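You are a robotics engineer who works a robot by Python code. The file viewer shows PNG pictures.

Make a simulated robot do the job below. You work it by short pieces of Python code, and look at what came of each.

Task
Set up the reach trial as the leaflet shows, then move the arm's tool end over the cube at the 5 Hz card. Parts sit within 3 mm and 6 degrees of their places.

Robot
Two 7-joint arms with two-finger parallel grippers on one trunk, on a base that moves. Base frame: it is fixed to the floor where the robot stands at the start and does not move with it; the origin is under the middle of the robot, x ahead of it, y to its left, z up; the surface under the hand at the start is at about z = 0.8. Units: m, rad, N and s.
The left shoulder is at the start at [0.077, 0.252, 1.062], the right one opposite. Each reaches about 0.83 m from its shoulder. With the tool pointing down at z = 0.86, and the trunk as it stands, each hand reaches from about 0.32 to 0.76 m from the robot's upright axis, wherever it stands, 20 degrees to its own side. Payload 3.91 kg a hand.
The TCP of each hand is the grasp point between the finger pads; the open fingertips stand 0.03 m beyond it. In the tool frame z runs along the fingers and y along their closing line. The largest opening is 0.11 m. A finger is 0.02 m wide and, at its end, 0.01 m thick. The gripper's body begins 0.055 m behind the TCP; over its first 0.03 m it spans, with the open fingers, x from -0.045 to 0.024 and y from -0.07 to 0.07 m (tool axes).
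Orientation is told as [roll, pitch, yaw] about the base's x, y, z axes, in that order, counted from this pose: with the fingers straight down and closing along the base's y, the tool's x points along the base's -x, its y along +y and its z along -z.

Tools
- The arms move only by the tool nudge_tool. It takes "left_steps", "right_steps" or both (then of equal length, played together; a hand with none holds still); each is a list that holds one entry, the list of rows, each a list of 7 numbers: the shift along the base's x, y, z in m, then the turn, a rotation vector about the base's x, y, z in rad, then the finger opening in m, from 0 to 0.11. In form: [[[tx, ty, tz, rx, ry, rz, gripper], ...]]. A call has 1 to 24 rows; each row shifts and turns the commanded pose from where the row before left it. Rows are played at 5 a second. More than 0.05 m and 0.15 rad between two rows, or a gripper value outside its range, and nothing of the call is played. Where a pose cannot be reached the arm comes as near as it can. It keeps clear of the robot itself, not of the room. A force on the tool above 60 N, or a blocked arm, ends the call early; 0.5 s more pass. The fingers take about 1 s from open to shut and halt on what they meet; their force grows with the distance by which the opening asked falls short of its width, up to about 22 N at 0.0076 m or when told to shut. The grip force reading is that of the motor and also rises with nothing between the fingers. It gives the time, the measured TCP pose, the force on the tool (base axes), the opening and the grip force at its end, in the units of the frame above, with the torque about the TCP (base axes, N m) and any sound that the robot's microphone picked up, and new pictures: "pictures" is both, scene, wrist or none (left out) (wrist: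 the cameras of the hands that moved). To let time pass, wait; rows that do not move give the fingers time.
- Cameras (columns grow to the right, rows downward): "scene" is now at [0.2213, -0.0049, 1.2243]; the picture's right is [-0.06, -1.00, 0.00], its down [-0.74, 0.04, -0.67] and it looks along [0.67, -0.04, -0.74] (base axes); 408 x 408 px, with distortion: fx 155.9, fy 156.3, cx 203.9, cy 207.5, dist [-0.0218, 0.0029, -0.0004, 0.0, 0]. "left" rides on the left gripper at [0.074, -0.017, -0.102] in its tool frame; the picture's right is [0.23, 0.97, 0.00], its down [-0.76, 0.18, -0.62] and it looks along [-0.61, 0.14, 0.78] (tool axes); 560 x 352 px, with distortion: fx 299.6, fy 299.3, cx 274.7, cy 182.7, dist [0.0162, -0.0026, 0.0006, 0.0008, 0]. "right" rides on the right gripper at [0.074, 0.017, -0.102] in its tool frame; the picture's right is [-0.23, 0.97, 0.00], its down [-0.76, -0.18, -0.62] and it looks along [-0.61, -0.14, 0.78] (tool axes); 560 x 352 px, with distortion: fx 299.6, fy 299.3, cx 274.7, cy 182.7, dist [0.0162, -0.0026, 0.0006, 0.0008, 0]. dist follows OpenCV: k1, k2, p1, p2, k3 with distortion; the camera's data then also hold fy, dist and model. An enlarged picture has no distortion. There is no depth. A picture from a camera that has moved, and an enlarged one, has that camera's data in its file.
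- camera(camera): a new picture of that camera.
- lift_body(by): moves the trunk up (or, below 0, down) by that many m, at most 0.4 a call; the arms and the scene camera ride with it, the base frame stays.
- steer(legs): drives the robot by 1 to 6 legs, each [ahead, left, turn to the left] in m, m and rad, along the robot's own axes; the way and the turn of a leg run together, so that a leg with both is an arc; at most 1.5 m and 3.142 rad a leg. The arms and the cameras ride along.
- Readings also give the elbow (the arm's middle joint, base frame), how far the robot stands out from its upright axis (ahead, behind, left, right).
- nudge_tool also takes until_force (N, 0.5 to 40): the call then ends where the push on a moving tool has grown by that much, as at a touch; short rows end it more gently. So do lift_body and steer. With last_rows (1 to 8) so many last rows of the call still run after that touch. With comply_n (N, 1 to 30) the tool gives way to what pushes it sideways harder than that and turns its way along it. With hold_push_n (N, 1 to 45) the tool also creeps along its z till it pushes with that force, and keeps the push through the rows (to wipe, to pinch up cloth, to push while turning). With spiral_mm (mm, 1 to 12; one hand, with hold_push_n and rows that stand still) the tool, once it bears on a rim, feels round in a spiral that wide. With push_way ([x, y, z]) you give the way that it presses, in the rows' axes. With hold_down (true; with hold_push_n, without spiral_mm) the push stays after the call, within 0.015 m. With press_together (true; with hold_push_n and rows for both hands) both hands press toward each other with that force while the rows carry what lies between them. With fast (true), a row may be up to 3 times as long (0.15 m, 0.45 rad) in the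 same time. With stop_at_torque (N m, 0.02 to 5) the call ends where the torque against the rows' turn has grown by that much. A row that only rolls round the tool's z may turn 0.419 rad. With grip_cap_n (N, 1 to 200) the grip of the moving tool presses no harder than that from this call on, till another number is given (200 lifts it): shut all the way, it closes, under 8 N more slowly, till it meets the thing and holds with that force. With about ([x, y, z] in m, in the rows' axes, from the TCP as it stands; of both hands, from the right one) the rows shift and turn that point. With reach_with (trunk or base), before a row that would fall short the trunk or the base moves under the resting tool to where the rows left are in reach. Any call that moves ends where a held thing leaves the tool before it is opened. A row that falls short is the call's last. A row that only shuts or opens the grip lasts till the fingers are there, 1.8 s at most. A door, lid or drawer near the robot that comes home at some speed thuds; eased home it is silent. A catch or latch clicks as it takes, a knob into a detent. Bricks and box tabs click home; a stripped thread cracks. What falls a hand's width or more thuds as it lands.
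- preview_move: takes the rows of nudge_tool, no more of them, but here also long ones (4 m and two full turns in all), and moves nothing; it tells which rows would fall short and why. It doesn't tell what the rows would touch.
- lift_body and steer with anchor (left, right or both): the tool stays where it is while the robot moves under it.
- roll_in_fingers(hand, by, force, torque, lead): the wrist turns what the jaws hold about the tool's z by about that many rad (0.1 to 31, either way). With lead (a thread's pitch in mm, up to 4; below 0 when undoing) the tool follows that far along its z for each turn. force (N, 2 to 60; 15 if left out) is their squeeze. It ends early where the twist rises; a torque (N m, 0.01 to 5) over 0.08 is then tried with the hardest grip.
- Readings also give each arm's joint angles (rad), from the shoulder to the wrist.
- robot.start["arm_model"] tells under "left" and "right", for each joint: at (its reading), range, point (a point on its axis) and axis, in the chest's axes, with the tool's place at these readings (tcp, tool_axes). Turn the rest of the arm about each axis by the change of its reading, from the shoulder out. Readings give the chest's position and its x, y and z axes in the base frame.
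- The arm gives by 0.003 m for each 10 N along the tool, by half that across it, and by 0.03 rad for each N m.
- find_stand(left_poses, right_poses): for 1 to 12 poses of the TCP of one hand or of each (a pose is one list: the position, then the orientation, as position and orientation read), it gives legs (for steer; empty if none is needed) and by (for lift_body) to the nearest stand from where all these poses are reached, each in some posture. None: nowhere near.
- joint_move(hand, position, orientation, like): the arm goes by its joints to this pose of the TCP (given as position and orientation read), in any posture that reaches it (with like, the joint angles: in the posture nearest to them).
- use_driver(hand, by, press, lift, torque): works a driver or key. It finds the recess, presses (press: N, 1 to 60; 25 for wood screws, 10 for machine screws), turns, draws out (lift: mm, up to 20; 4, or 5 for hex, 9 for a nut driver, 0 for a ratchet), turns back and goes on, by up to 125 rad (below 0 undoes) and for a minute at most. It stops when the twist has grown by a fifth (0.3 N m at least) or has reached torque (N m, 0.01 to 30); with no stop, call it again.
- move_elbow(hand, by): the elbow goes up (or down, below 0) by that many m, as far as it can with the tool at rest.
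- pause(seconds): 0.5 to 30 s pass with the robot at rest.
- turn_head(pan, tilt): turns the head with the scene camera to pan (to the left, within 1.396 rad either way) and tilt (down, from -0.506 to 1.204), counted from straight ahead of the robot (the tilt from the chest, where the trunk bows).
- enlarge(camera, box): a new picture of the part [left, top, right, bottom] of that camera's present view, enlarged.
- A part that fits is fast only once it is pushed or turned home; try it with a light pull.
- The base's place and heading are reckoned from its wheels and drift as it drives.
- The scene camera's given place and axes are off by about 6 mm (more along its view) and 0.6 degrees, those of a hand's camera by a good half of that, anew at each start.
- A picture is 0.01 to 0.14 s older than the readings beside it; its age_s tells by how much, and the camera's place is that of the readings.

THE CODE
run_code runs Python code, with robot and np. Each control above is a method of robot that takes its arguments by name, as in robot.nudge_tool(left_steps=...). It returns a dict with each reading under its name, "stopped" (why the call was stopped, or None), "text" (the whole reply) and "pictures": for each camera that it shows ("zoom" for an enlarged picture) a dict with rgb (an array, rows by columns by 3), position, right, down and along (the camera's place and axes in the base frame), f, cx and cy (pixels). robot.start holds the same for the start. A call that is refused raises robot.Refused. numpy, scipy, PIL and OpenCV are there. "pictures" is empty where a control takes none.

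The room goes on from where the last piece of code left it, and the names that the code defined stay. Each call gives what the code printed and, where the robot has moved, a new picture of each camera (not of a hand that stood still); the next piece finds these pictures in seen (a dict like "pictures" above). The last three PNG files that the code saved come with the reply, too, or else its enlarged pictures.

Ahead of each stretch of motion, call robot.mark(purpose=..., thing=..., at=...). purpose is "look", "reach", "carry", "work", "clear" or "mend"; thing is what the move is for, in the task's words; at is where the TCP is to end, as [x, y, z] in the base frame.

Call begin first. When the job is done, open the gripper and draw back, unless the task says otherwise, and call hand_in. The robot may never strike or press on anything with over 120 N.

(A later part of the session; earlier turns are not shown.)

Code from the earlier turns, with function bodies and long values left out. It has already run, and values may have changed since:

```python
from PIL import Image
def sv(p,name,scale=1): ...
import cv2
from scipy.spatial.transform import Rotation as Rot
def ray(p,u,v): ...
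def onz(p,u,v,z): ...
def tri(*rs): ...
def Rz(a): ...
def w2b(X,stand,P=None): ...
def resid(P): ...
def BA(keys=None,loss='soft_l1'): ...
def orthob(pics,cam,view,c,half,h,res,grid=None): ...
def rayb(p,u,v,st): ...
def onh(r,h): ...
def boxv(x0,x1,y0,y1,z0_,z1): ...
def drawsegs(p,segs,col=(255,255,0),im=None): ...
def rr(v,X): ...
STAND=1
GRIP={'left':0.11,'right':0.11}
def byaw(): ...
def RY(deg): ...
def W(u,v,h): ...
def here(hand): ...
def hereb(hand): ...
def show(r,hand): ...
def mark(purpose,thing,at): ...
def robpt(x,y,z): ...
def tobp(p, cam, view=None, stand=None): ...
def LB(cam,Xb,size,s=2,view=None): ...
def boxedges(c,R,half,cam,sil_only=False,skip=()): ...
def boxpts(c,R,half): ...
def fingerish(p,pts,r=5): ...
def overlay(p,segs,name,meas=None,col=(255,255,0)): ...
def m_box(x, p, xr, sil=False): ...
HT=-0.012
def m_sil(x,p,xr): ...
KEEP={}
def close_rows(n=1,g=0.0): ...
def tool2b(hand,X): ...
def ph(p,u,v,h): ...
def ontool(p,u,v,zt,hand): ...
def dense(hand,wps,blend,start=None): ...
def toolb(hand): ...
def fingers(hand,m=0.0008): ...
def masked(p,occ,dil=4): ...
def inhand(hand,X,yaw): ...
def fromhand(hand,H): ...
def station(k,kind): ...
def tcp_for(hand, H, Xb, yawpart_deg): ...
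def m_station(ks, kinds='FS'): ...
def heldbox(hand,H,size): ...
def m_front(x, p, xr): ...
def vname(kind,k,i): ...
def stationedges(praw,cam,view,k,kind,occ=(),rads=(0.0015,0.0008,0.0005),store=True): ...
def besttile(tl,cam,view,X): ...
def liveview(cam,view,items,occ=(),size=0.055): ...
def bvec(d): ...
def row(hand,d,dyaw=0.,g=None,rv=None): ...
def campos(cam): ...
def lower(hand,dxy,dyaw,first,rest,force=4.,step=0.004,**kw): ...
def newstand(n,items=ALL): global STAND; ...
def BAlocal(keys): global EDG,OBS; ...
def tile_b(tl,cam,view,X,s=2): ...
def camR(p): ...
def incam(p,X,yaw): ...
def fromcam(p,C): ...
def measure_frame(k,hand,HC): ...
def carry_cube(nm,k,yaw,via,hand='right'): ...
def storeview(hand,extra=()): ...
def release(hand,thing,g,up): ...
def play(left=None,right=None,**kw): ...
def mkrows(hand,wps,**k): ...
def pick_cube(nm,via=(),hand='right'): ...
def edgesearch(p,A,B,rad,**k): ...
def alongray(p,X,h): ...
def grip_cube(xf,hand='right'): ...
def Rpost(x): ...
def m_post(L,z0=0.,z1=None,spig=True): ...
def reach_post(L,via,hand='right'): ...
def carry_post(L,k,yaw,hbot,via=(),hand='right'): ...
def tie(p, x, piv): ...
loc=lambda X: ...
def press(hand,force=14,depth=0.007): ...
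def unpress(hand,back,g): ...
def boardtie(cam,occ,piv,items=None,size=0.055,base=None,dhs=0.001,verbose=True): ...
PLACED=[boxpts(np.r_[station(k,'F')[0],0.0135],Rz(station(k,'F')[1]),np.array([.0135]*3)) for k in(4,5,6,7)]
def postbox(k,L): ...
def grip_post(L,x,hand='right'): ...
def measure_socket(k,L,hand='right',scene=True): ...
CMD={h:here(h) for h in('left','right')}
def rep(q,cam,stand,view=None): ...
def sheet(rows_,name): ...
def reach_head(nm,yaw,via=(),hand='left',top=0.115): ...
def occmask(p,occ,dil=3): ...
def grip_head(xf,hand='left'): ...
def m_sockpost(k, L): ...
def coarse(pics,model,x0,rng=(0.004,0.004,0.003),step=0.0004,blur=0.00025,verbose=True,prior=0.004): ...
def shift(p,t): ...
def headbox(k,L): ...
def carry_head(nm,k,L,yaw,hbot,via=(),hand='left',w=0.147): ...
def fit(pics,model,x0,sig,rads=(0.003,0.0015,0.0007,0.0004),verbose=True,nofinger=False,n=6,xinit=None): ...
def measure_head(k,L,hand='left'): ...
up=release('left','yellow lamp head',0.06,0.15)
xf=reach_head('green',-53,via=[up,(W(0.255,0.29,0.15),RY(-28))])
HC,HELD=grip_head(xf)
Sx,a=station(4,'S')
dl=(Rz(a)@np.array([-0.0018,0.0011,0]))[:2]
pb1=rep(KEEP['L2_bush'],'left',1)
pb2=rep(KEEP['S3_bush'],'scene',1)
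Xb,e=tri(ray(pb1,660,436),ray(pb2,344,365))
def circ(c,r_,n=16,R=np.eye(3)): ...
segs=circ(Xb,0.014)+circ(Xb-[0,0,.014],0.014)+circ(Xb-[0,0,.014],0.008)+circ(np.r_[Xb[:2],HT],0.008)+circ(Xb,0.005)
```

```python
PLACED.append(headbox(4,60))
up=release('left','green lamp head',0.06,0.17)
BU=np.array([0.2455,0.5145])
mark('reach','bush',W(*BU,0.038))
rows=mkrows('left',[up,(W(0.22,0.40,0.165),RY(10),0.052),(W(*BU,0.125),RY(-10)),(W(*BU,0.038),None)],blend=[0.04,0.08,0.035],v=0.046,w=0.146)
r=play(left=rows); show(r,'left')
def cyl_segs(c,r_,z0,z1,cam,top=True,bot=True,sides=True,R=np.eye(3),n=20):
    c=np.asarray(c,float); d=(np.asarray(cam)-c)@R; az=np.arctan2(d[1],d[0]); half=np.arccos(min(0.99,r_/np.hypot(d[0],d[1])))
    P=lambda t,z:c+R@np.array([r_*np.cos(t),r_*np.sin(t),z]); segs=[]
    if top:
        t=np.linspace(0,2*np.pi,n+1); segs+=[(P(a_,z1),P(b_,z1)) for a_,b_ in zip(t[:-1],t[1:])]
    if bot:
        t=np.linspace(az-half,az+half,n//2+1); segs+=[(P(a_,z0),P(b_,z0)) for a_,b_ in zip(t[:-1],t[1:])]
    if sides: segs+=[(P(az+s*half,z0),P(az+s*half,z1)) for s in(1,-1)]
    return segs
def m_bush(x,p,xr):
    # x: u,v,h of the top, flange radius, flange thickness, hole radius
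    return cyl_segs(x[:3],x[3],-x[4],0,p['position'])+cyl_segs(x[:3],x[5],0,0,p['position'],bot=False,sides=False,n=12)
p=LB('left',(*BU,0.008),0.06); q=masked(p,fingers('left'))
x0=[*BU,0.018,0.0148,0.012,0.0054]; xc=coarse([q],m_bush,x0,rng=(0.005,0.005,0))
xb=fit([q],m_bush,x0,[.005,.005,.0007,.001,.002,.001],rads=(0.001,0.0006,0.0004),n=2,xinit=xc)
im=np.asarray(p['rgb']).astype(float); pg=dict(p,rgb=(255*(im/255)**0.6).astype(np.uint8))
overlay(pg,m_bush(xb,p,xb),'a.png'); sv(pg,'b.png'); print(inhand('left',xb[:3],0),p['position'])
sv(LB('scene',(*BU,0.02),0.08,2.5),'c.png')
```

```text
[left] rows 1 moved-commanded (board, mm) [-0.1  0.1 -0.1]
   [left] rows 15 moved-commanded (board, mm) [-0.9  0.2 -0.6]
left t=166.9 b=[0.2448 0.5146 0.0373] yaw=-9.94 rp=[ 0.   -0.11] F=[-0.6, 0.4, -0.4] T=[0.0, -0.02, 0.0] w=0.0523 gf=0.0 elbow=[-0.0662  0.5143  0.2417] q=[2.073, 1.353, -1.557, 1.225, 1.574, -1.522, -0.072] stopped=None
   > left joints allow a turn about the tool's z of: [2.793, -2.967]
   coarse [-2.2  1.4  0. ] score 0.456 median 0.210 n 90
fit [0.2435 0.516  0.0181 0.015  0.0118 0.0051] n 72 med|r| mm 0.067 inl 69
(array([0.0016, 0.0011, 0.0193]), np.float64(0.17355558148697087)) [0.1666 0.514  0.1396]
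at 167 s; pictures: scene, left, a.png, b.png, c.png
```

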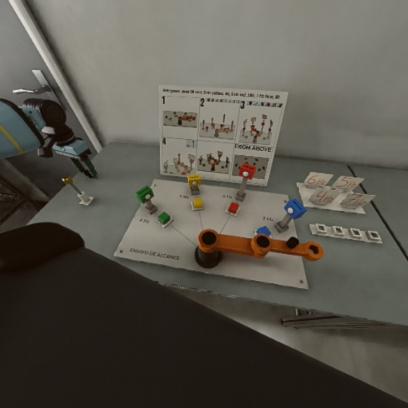

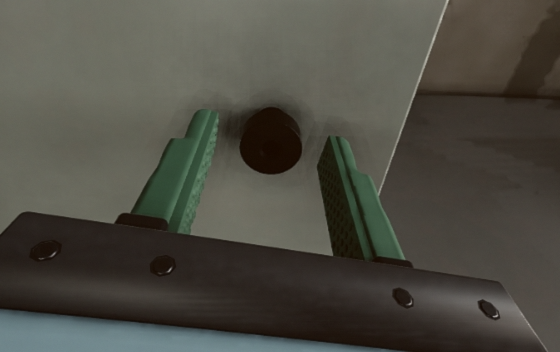

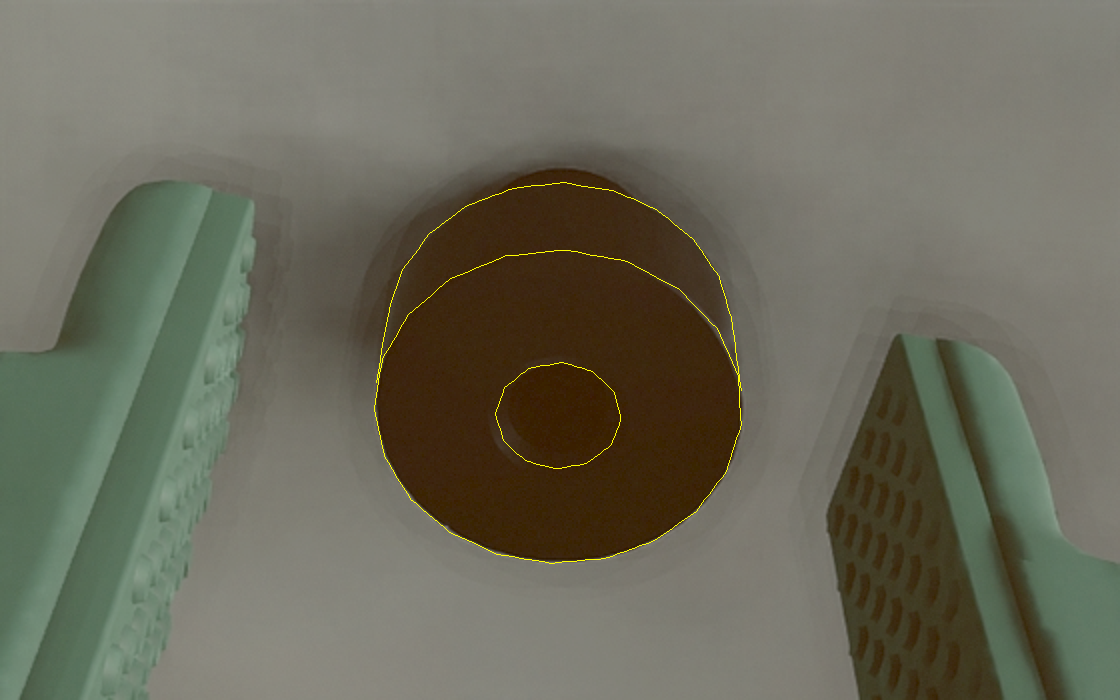

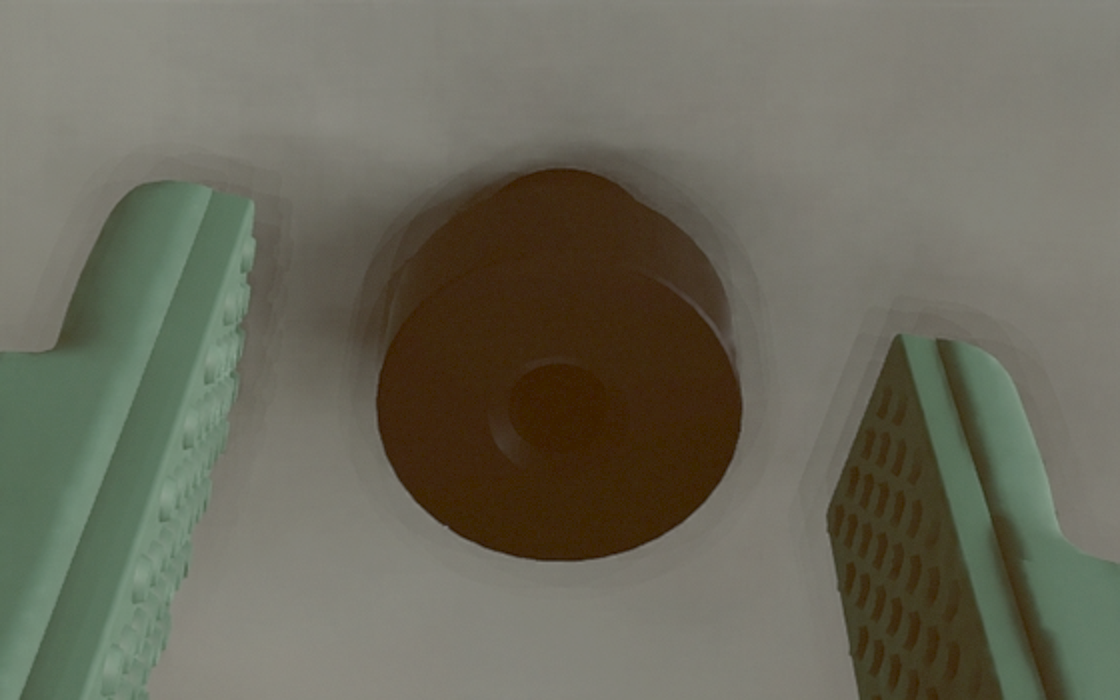

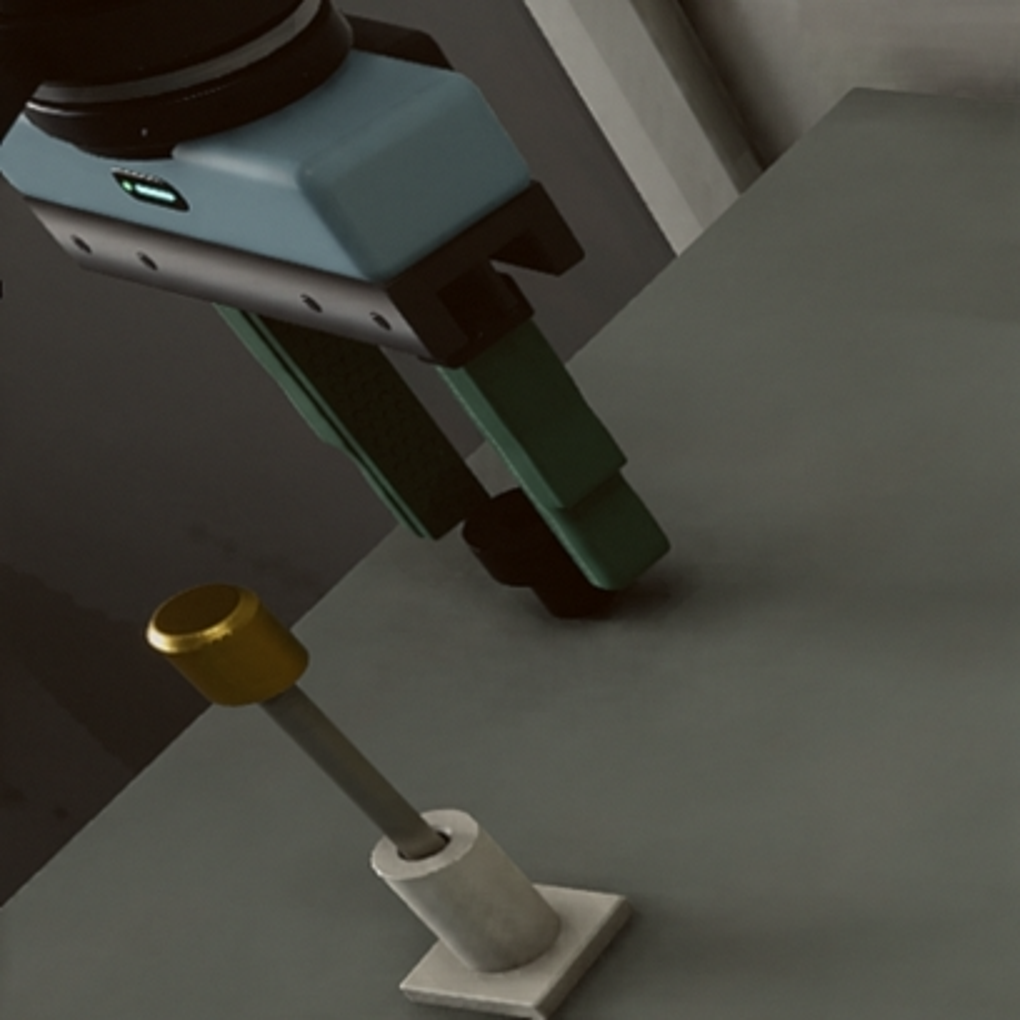

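```python
P_,R_=toolb('left')
for uv,yy in(((902,335),0.0262),((828,515),0.0262)):
    o,dd=ray(p,*uv); o=(o-P_)@R_; dd=dd@R_; print(o+dd*(yy-o[1])/dd[1])
r=play(left=close_rows(),grip_cap_n=16); show(r,'left')
p=LB('left',(*BU,0.008),0.06); q=masked(p,fingers('left',-0.0012),1)
x0=np.r_[xb[:3],0.015,0.012,0.0051]; xc=coarse([q],m_bush,x0,rng=(0.003,0.003,0))
xb2=fit([q],m_bush,x0,[.005,.005,.0005,1e-5,1e-5,.0005],rads=(0.001,0.0006,0.0004),n=2,xinit=xc)
def gam(p,g=0.6): return dict(p,rgb=(255*(np.asarray(p['rgb']).astype(float)/255)**g).astype(np.uint8))
overlay(gam(p),m_bush(xb2,p,xb2),'a.png'); print(inhand('left',xb2[:3],0),p['position'])
```

```text
[0.0148 0.0262 0.0198]
[-0.004   0.0262  0.0208]
   [left] rows 1 moved-commanded (board, mm) [ 0.  -0.1  0.2]
left t=168.0 b=[0.2449 0.5145 0.0375] yaw=-9.94 rp=[ 0.   -0.11] F=[-0.1, -0.2, 0.4] T=[0.01, -0.03, 0.02] w=0.0283 gf=14.6 elbow=[-0.0662  0.5143  0.2417] q=[2.073, 1.353, -1.555, 1.225, 1.573, -1.522, -0.072] stopped=None
   > left joints allow a turn about the tool's z of: [2.793, -2.967]
   coarse [ 0.2 -0.2  0. ] score 0.448 median 0.251 n 78
fit [0.2436 0.5158 0.0179 0.015  0.012  0.0052] n 52 med|r| mm 0.037 inl 51
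(array([0.0015, 0.001 , 0.0196]), np.float64(0.17355558148697087)) [0.1666 0.5139 0.1398]
at 168 s; pictures: scene, left, a.png
```

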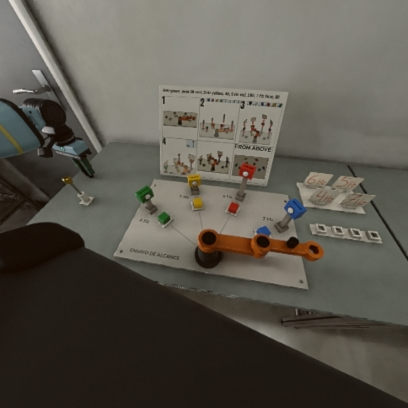

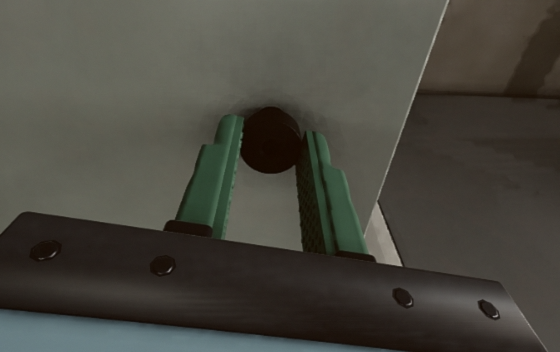

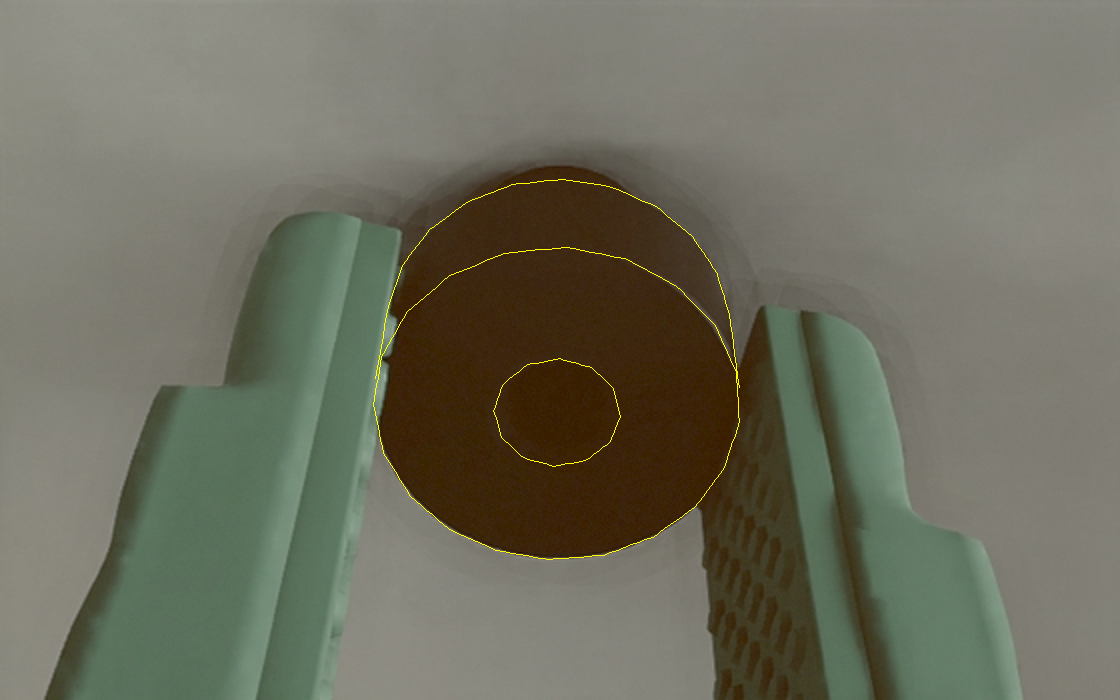

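```python
HC=incam(p,xb2[:3],0.); HELD=(inhand('left',xb2[:3],0)[0],0.)
RING=np.array([0.0,-0.210]); HR=0.116
Rt=RY(-90); pt=W(*RING,HR+0.024+0.030)-Rt@HELD[0]; p0=w2b(CMD['left'][0],STAND)
mark('carry','bush',pt-[0,0,0.042])
rows=mkrows('left',[(W(p0[0],p0[1],0.17),None),(W(0.15,0.3,0.225),RY(-35)),(pt+[0,0,0.045],Rt),(pt,Rt)],blend=[0.06,0.1,0.02],v=0.049,w=0.147); print(len(rows))
r=play(left=rows); show(r,'left')
ph_=LB('left',(*RING,HR+0.018),0.07); ps=LB('scene',(*RING,HR+0.02),0.09,2.5); sv(gam(ph_,.75),'a.png'); sv(gam(ps,.75),'b.png')
```

```text
21
   [left] rows 21 moved-commanded (board, mm) [-0.2 -0.9  3.2]
left t=172.7 b=[-0.0017 -0.2124  0.1925] yaw=-89.99 rp=[ 0.   -0.06] F=[-0.2, 0.6, -0.5] T=[0.02, -0.02, 0.0] w=0.0283 gf=14.3 elbow=[0.0513 0.0917 0.3433] q=[2.44, -0.126, -1.473, 1.45, 1.866, -1.66, 0.264] stopped=None
   > left joints allow a turn about the tool's z of: [3.316, -2.967]
at 173 s; pictures: scene, left, a.png, b.png
```

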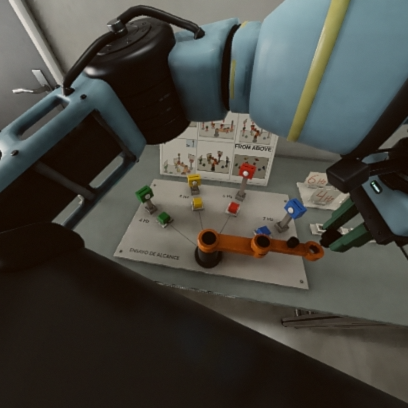

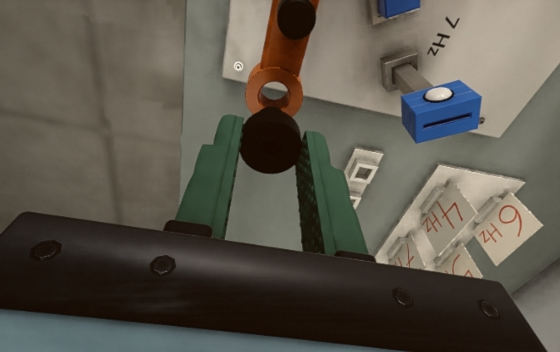

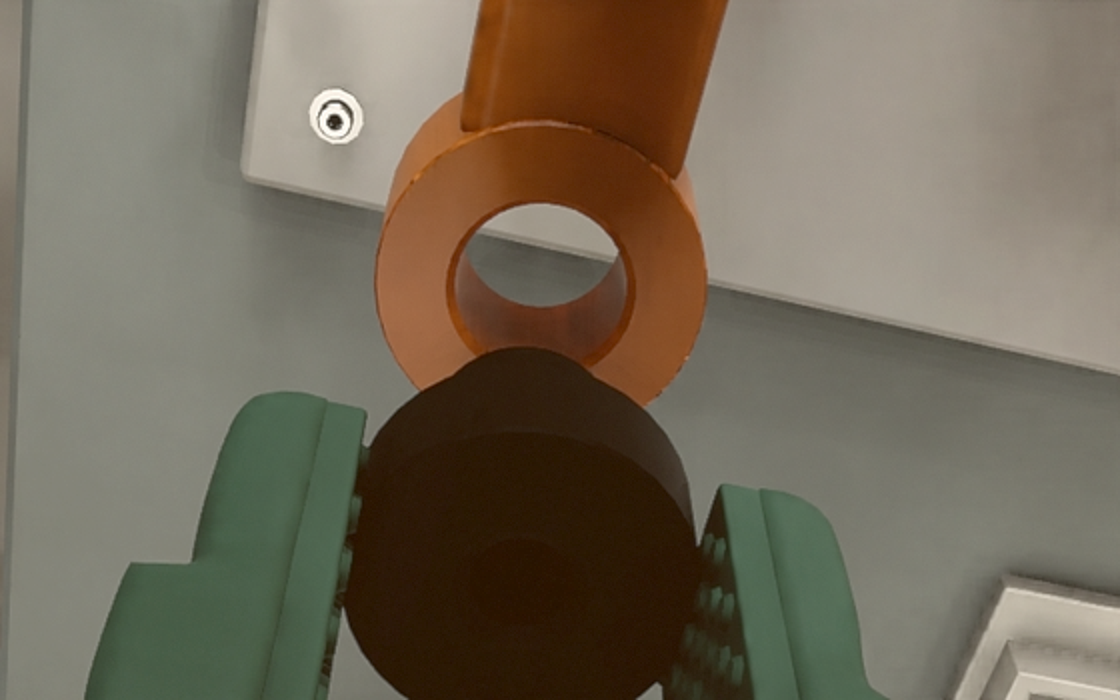

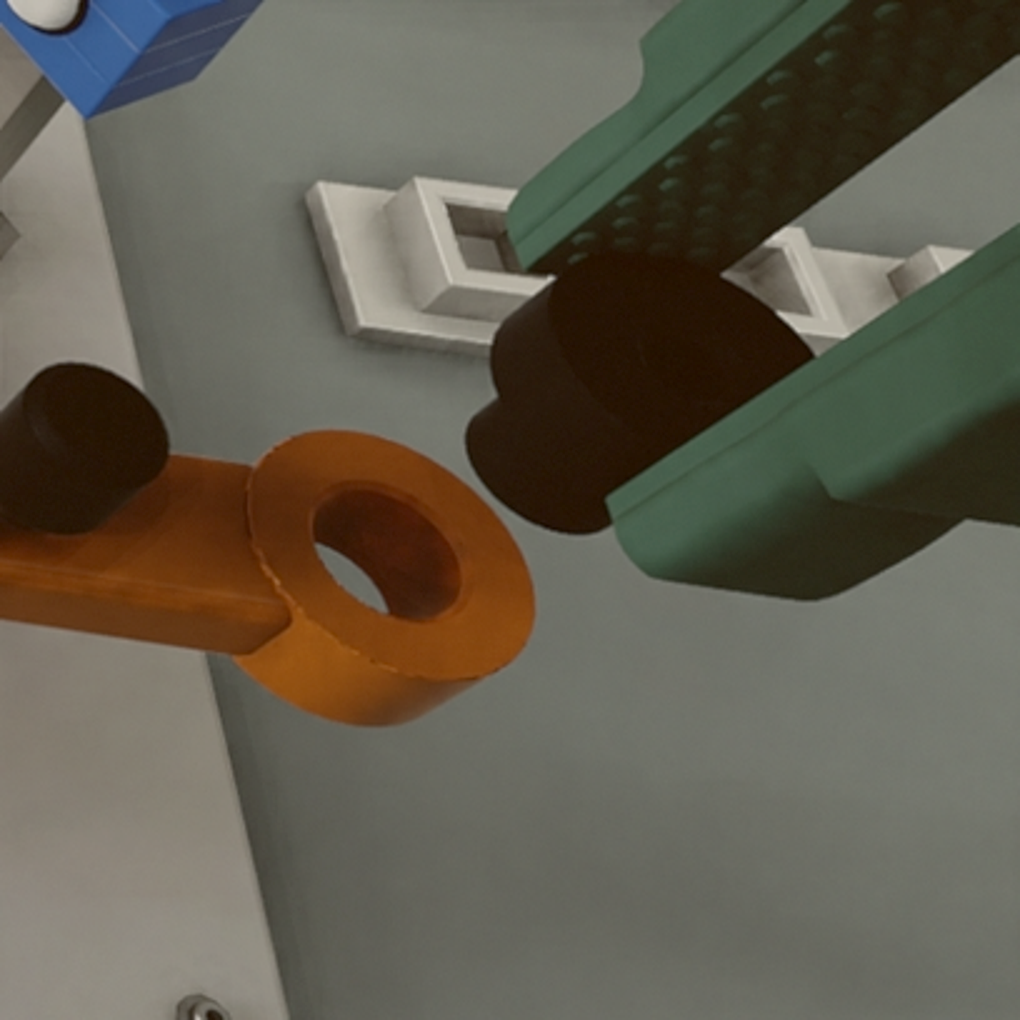

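```python
def m_ring(x,p,xr):
    return cyl_segs(x[:3],x[3],0,0,p['position'],bot=False,sides=False,n=24)+cyl_segs(x[:3],x[4],0,0,p['position'],bot=False,sides=False,n=20)
def cylpts(c,r_,z0,z1):
    t=np.linspace(0,2*np.pi,16,endpoint=False); return np.array([np.asarray(c)+[r_*np.cos(a_),r_*np.sin(a_),z] for a_ in t for z in(z0,z1)])
X,_,_=fromcam(ph_,HC); fg=fingers('left',0.0003)
bV=[cylpts(X,0.0158,-0.0125,0.0005),cylpts(X,0.0095,-0.031,-0.012)]
qr=masked(ph_,fg+bV); x0=[*RING,HR,0.0178,0.0101]; xc=coarse([qr],m_ring,x0,rng=(0.004,0.004,0))
xr1=fit([qr],m_ring,x0,[.004,.004,1e-5,.0005,.0005],rads=(0.0008,0.0004),n=2,xinit=xc)
qs=masked(ps,bV); xc=coarse([qs],m_ring,np.r_[xr1],rng=(0.003,0.003,0)); xr2=fit([qs],m_ring,xr1,[.004,.004,1e-5,.0005,.0005],rads=(0.0008,0.0005),n=2,xinit=xc)
def m_bush2(x,p,xr):
    # x: top centre, stem radius, total height, tilts
    R=Rot.from_rotvec([-x[6],x[5],0]).as_matrix()
    s=cyl_segs(x[:3],0.015,-0.012,0,p['position'],R=R); st=cyl_segs(x[:3],x[3],-x[4],-0.012,p['position'],top=False,R=R)
    return s+st
def bushfit(pics,x0,sig,xi=None): return fit(pics,m_bush2,x0,sig,rads=(0.0008,0.0005),n=2,xinit=xi)
ph2=LB('left',X-[0,0,.008],0.06); x0=np.r_[X,0.0085,0.030,0,0]
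h1=masked(shift(ph2,np.r_[0,0,0]),fingers('left',-0.0012),1); xb1=bushfit([h1],x0,[.001,.001,.0003,.0005,1e-5,.003,.003])
s1=masked(shift(ps,xr1[:3]-xr2[:3]),fingers('left',0.001)); xc=coarse([s1],m_bush2,xb1,rng=(0.003,0.003,0))
xbs=bushfit([s1],xb1,[.003,.003,1e-5,.0005,.0005,.003,.003],xc); print('scene vs hand',np.round((xbs-xb1)[:2]*1e3,2))
xj=bushfit([h1,s1],x0,[.002,.002,.002,.0005,.0005,.01,.01],(xb1+xbs)/2)
foot=xj[:3]+Rot.from_rotvec([-xj[6],xj[5],0]).as_matrix()@[0,0,-xj[4]]
print('ring',xr1,'foot',foot,'delta',(xr1[:3]-foot)*1e3,'hand only',(xr1[:3]-xb1[:3])*1e3)
im=overlay(gam(ph_,.75),m_ring(xr1,ph_,xr1),None); drawsegs(ph_,m_bush2(xj,ph_,xj),(0,255,255),im).save('a.png')
im=overlay(gam(s1,.75),m_ring(xr1,s1,xr1),None); drawsegs(s1,m_bush2(xj,s1,xj),(0,255,255),im).save('b.png')
```

```text
coarse [-0.4  0.4  0. ] score 0.681 median 0.275 n 62
fit [-0.0004 -0.2098  0.116   0.0182  0.0102] n 62 med|r| mm 0.155 inl 51
   coarse [-0.2 -1.4  0. ] score 0.590 median 0.296 n 84
fit [-0.0006 -0.211   0.116   0.0178  0.0103] n 77 med|r| mm 0.076 inl 70
fit [-0.0014 -0.2117  0.173   0.0083  0.03    0.0017  0.0006] n 58 med|r| mm 0.058 inl 54
   coarse [ 0.6 -0.6  0. ] score 0.537 median 0.294 n 49
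fit [-0.0011 -0.2123  0.173   0.0088  0.0288  0.0016  0.0015] n 32 med|r| mm 0.052 inl 31
scene vs hand [ 0.29 -0.56]
fit [-0.0013 -0.2116  0.1733  0.0087  0.0282  0.0188 -0.0081] n 89 med|r| mm 0.076 inl 79
ring [-0.0004 -0.2098  0.116   0.0182  0.0102] foot [-0.0019 -0.2114  0.1451] delta [  1.4739   1.627  -29.1096] hand only [  1.0407   1.9922 -56.9571]
at 173 s; pictures: a.png, b.png
```

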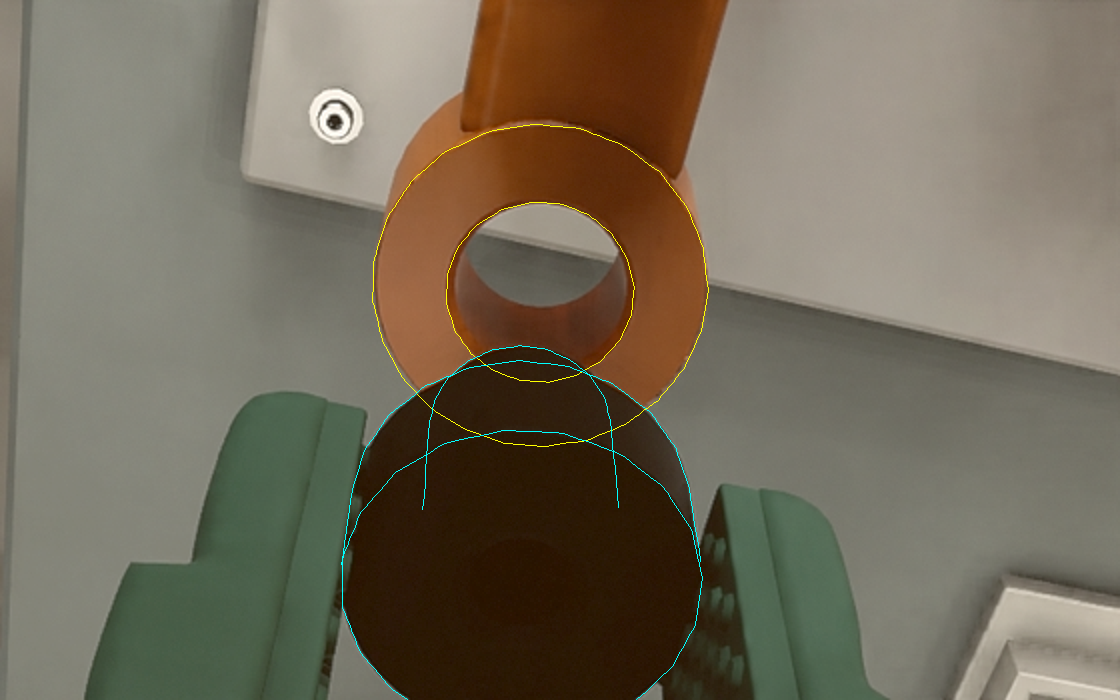

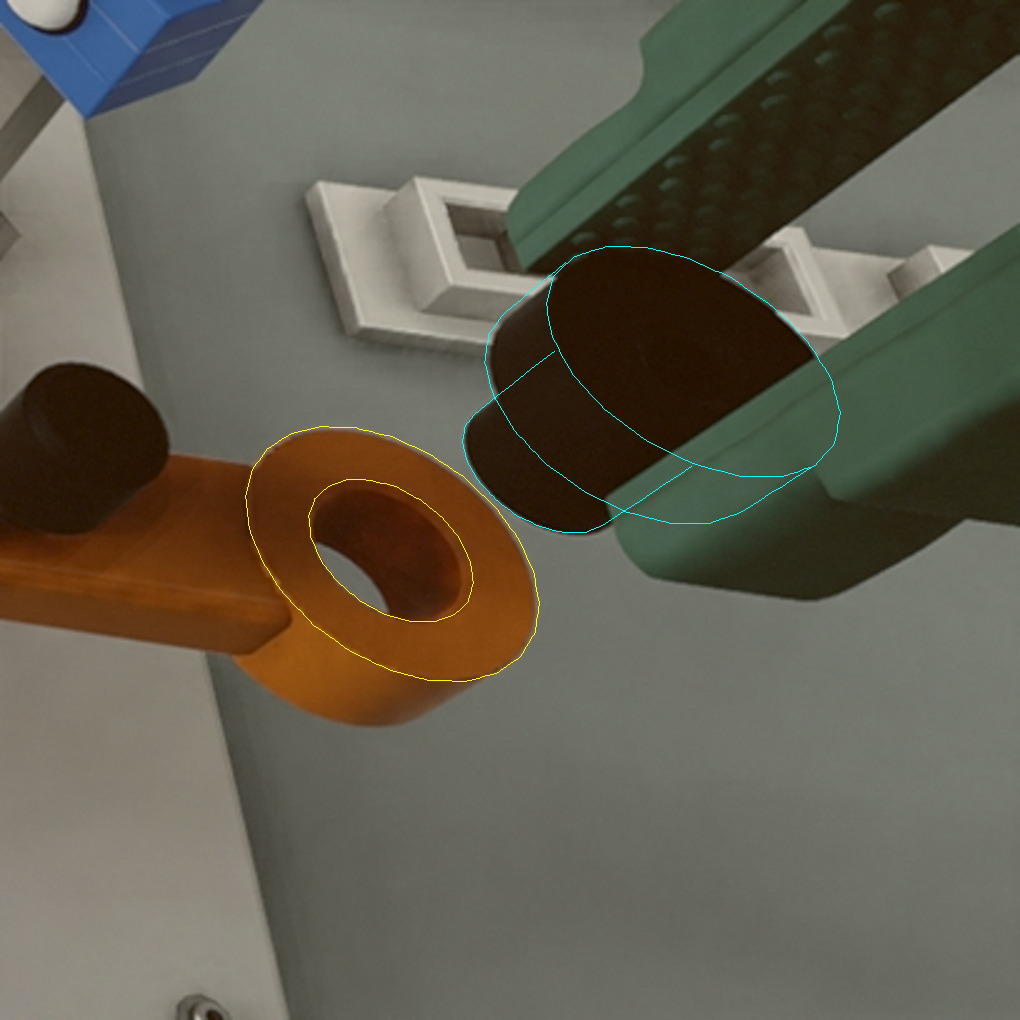

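```python
import inspect
print(hereb('left'), hereb('right'), GRIP, STAND)
```

```text
(array([-0.0017, -0.2124,  0.1925]), np.float64(-89.98620630991827)) (array([-0.0621, -0.5336,  0.2243]), np.float64(-115.82660287031838)) {'left': 0.0, 'right': 0.03} 3
at 173 s; pictures: none, as the robot has not moved
```

```python
p=hereb('left')[0]
mark('carry','black bush',W(p[0]+0.0013,p[1]+0.0017,p[2]-0.045))
r=lower('left',(0.0013,0.0017),0,0.014,0.045-0.014+0.007,force=10)
print(r['text'])
```

```text
[left] rows 12 moved-commanded (board, mm) [-0.1  1.2 21.7]
left t=175.0 b=[-0.0005 -0.2096  0.1622] yaw=-89.99 rp=[ 0.   -0.06] F=[-0.2, 1.1, 0.7] T=[-0.02, 0.04, -0.01] w=0.0283 gf=14.8 elbow=[0.0576 0.0922 0.3337] q=[2.393, -0.112, -1.518, 1.499, 1.827, -1.609, 0.283] stopped=stopped in row 8 (left hand): the force on the tool changed by as much as was asked; the commanded pose now lies on the row's line, as far along as the tool got
   > left joints allow a turn about the tool's z of: [3.316, -2.967]
   > stopped in row 8 (left hand): the force on the tool changed by as much as was asked; the commanded pose now lies on the row's line, as far along as the tool got
   went (mm): camera [  0.1   3.3 -28.9] tcp [  1.2   2.9 -30.3]
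time: 175.0
left_position: [0.4728, -0.0827, 0.9762]
left_orientation: [0.0, -0.001, -1.856]
left_wrist_force: [-0.2, 1.1, 0.7]
left_wrist_torque: [-0.02, 0.04, -0.01]
left_grip_width: 0.0283
left_grip_force: 14.8
left_joint angles: [2.393, -0.112, -1.518, 1.499, 1.827, -1.609, 0.283]
left_elbow: [0.6135, 0.1905, 1.1477]
right_position: [0.3223, -0.3763, 1.0383]
right_orientation: [-0.002, -0.005, -2.307]
right_wrist_force: [-0.6, -0.4, 0.2]
right_wrist_torque: [0.0, 0.02, 0.0]
right_grip_width: 0.03
right_grip_force: 0.1
right_joint angles: [2.531, 1.361, -1.508, 1.864, -1.351, 1.981, -0.801]
right_elbow: [0.0444, -0.3582, 1.1006]
left joints allow a turn about the tool's z of: [3.316, -2.967]
trunk travel left (down, up): [-0.324, 0.19]
robot x, y, heading: [0.183, 0.2229, -0.517]
stands out: [0.48, 0.312, 0.313, 0.637]
chest position: [0.2321, 0.195, 1.0721]
chest axes: [[0.7354, -0.4169, -0.5343], [0.4932, 0.8699, 0.0], [0.4648, -0.2635, 0.8453]]
head pan, tilt: [0.4, 0.902]
stopped in row 8 (left hand): the force on the tool changed by as much as was asked; the commanded pose now lies on the row's line, as far along as the tool got
at 175 s; pictures: scene, left
```

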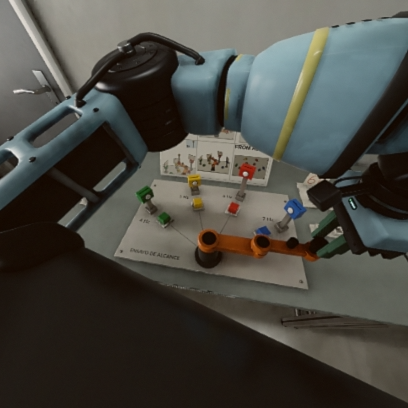

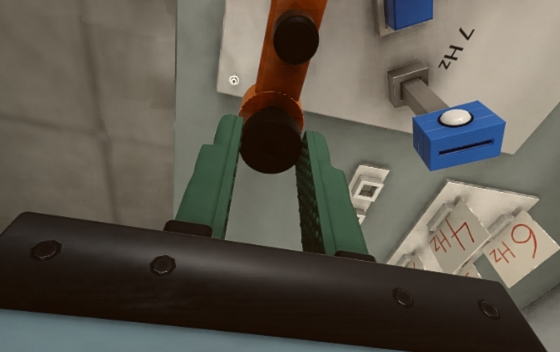

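```python
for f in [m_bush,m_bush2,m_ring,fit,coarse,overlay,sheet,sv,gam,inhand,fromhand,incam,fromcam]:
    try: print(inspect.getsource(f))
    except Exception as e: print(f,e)
a=LB('left',(0,-0.210,0.125),0.05,2); b=LB('scene',(0,-0.210,0.125),0.05,2)
from PIL import Image
im=np.hstack([cv2.resize(gam(a['rgb']) if True else a['rgb'],(700,700),interpolation=cv2.INTER_CUBIC),cv2.resize(gam(b['rgb']),(700,700),interpolation=cv2.INTER_CUBIC)])
Image.fromarray(im).save('x.png'); print(a['rgb'].shape,b['rgb'].shape)
```

```text
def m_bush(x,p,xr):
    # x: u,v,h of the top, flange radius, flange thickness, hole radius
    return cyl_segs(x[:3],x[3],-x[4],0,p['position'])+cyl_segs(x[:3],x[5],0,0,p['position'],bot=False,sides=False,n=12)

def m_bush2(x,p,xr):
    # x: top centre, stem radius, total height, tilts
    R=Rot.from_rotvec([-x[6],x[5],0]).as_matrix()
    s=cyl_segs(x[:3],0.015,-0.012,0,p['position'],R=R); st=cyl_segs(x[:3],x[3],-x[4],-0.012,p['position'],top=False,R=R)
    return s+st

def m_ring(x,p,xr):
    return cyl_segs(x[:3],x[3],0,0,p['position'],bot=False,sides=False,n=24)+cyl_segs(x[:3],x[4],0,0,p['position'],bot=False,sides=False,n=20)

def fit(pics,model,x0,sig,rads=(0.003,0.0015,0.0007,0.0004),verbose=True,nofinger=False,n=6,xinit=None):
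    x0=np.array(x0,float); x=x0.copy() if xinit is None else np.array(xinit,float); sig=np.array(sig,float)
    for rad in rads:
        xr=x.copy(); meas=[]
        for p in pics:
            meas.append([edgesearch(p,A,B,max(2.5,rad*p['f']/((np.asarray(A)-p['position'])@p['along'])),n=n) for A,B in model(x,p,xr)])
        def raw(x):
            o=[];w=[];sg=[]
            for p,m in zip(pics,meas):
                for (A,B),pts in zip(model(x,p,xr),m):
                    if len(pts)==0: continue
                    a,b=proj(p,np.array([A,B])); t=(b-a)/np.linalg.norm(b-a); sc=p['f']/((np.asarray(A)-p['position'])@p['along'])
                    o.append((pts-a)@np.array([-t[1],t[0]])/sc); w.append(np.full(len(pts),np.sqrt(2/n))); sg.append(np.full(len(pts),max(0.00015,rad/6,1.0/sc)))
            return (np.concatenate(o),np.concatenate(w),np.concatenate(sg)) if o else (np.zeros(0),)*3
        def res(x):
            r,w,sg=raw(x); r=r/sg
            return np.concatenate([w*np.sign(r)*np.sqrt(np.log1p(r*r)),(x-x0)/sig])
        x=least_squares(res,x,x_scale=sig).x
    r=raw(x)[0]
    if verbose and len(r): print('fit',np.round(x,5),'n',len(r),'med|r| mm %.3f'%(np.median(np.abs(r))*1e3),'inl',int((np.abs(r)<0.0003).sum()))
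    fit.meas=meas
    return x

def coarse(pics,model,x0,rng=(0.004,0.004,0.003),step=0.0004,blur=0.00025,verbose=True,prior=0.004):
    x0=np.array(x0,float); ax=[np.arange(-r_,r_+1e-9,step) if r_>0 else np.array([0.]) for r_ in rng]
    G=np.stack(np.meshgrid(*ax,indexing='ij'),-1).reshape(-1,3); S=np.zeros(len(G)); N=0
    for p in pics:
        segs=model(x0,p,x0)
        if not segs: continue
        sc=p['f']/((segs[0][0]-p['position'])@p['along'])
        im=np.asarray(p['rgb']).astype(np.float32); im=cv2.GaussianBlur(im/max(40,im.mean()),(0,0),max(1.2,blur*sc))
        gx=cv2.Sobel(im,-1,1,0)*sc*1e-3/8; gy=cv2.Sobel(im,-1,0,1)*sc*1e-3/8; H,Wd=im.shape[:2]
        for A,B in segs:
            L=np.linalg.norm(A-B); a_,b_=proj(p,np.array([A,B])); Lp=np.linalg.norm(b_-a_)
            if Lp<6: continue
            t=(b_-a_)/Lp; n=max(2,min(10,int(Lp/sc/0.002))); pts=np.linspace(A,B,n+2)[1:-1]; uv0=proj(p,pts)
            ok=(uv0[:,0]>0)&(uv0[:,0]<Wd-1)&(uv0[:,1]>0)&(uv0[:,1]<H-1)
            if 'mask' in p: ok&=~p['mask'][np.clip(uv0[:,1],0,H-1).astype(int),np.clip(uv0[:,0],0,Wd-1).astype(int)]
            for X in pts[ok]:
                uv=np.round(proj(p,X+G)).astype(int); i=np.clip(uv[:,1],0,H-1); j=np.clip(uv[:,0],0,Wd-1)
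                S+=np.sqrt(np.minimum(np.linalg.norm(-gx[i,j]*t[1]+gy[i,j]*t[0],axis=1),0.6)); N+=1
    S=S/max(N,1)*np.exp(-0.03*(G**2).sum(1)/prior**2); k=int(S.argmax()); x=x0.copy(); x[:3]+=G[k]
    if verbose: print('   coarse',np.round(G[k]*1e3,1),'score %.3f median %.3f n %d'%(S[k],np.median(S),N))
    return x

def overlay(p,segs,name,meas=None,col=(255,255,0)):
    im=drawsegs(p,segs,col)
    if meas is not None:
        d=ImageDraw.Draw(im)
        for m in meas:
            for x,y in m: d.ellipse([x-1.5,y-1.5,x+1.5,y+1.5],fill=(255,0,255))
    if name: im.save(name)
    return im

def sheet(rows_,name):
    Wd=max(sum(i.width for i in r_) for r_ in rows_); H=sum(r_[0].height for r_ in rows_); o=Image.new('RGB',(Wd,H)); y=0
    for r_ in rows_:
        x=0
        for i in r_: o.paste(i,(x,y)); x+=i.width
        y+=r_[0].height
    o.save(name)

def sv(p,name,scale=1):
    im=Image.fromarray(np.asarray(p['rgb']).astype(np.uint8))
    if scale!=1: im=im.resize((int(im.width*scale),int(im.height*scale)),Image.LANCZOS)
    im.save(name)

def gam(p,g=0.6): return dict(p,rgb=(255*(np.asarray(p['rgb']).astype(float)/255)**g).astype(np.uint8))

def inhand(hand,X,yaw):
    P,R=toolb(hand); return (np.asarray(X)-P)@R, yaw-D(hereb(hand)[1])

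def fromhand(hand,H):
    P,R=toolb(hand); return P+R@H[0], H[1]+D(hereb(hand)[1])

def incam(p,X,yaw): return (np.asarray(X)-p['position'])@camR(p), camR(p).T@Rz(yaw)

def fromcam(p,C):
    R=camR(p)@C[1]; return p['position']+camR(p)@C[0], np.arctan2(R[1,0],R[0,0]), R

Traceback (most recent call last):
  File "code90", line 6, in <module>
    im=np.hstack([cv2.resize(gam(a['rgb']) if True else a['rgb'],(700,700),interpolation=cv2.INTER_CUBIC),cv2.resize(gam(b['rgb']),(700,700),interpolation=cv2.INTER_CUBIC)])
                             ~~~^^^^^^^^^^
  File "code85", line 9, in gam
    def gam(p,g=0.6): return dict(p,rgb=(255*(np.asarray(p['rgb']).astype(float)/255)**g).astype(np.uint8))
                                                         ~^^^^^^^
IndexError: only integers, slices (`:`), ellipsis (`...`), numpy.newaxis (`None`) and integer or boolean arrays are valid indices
at 175 s; pictures: 972_zoom.png, 974_zoom.png
```

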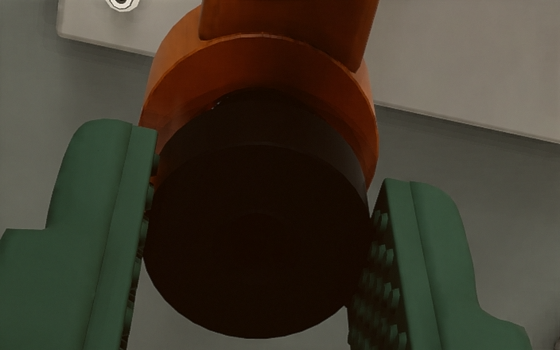

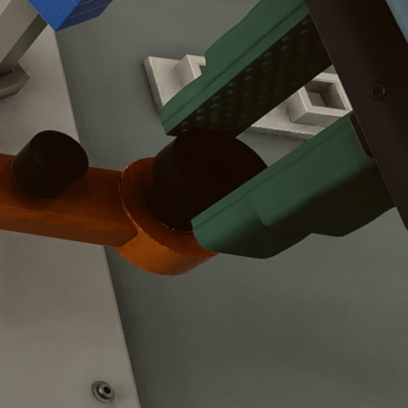

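```python
a=LB('left',(0,-0.210,0.125),0.028,2); b=LB('scene',(0,-0.210,0.125),0.032,2)
print(RING, hereb('left'))
print({k:type(v) for k,v in HC.items()}); print(HELD.get('left'), HC.get('left'))
def up(p,g=0.45): return Image.fromarray(gam(p,g)['rgb'])
sheet([[up(a),up(b)]],'x.png')
```

```text
[ 0.   -0.21] (array([-0.0005, -0.2096,  0.1622]), np.float64(-89.98620630991827))
Traceback (most recent call last):
  File "code91", line 3, in <module>
    print({k:type(v) for k,v in HC.items()}); print(HELD.get('left'), HC.get('left'))
                                ^^^^^^^^
AttributeError: 'tuple' object has no attribute 'items'
at 175 s; pictures: 976_zoom.png, 978_zoom.png
```

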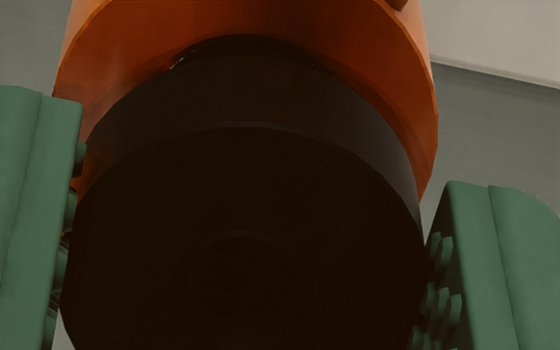

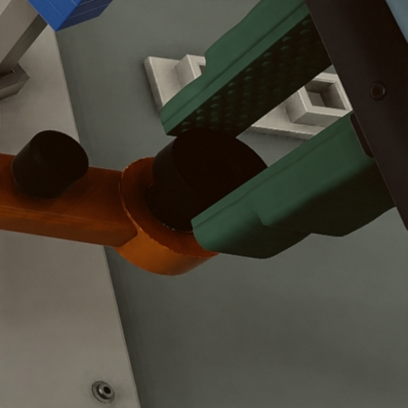

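```python
a=LB('left',(0,-0.210,0.125),0.042,2); b=LB('scene',(0,-0.210,0.125),0.032,2)
print(HC); print(HELD)
def up(p,g=0.45,s=2): 
    im=Image.fromarray(gam(p,g)['rgb']); return im.resize((im.width*s,im.height*s),Image.BICUBIC)
up(a).save('x.png'); up(b).save('y.png')
```

```text
(array([-0.0021, -0.0162,  0.1432]), array([[-0.0509,  0.9987,  0.    ],
       [ 0.7793,  0.0397,  0.6254],
       [ 0.6246,  0.0318, -0.7803]]))
(array([0.0015, 0.001 , 0.0196]), 0.0)
at 175 s; pictures: y.png
```

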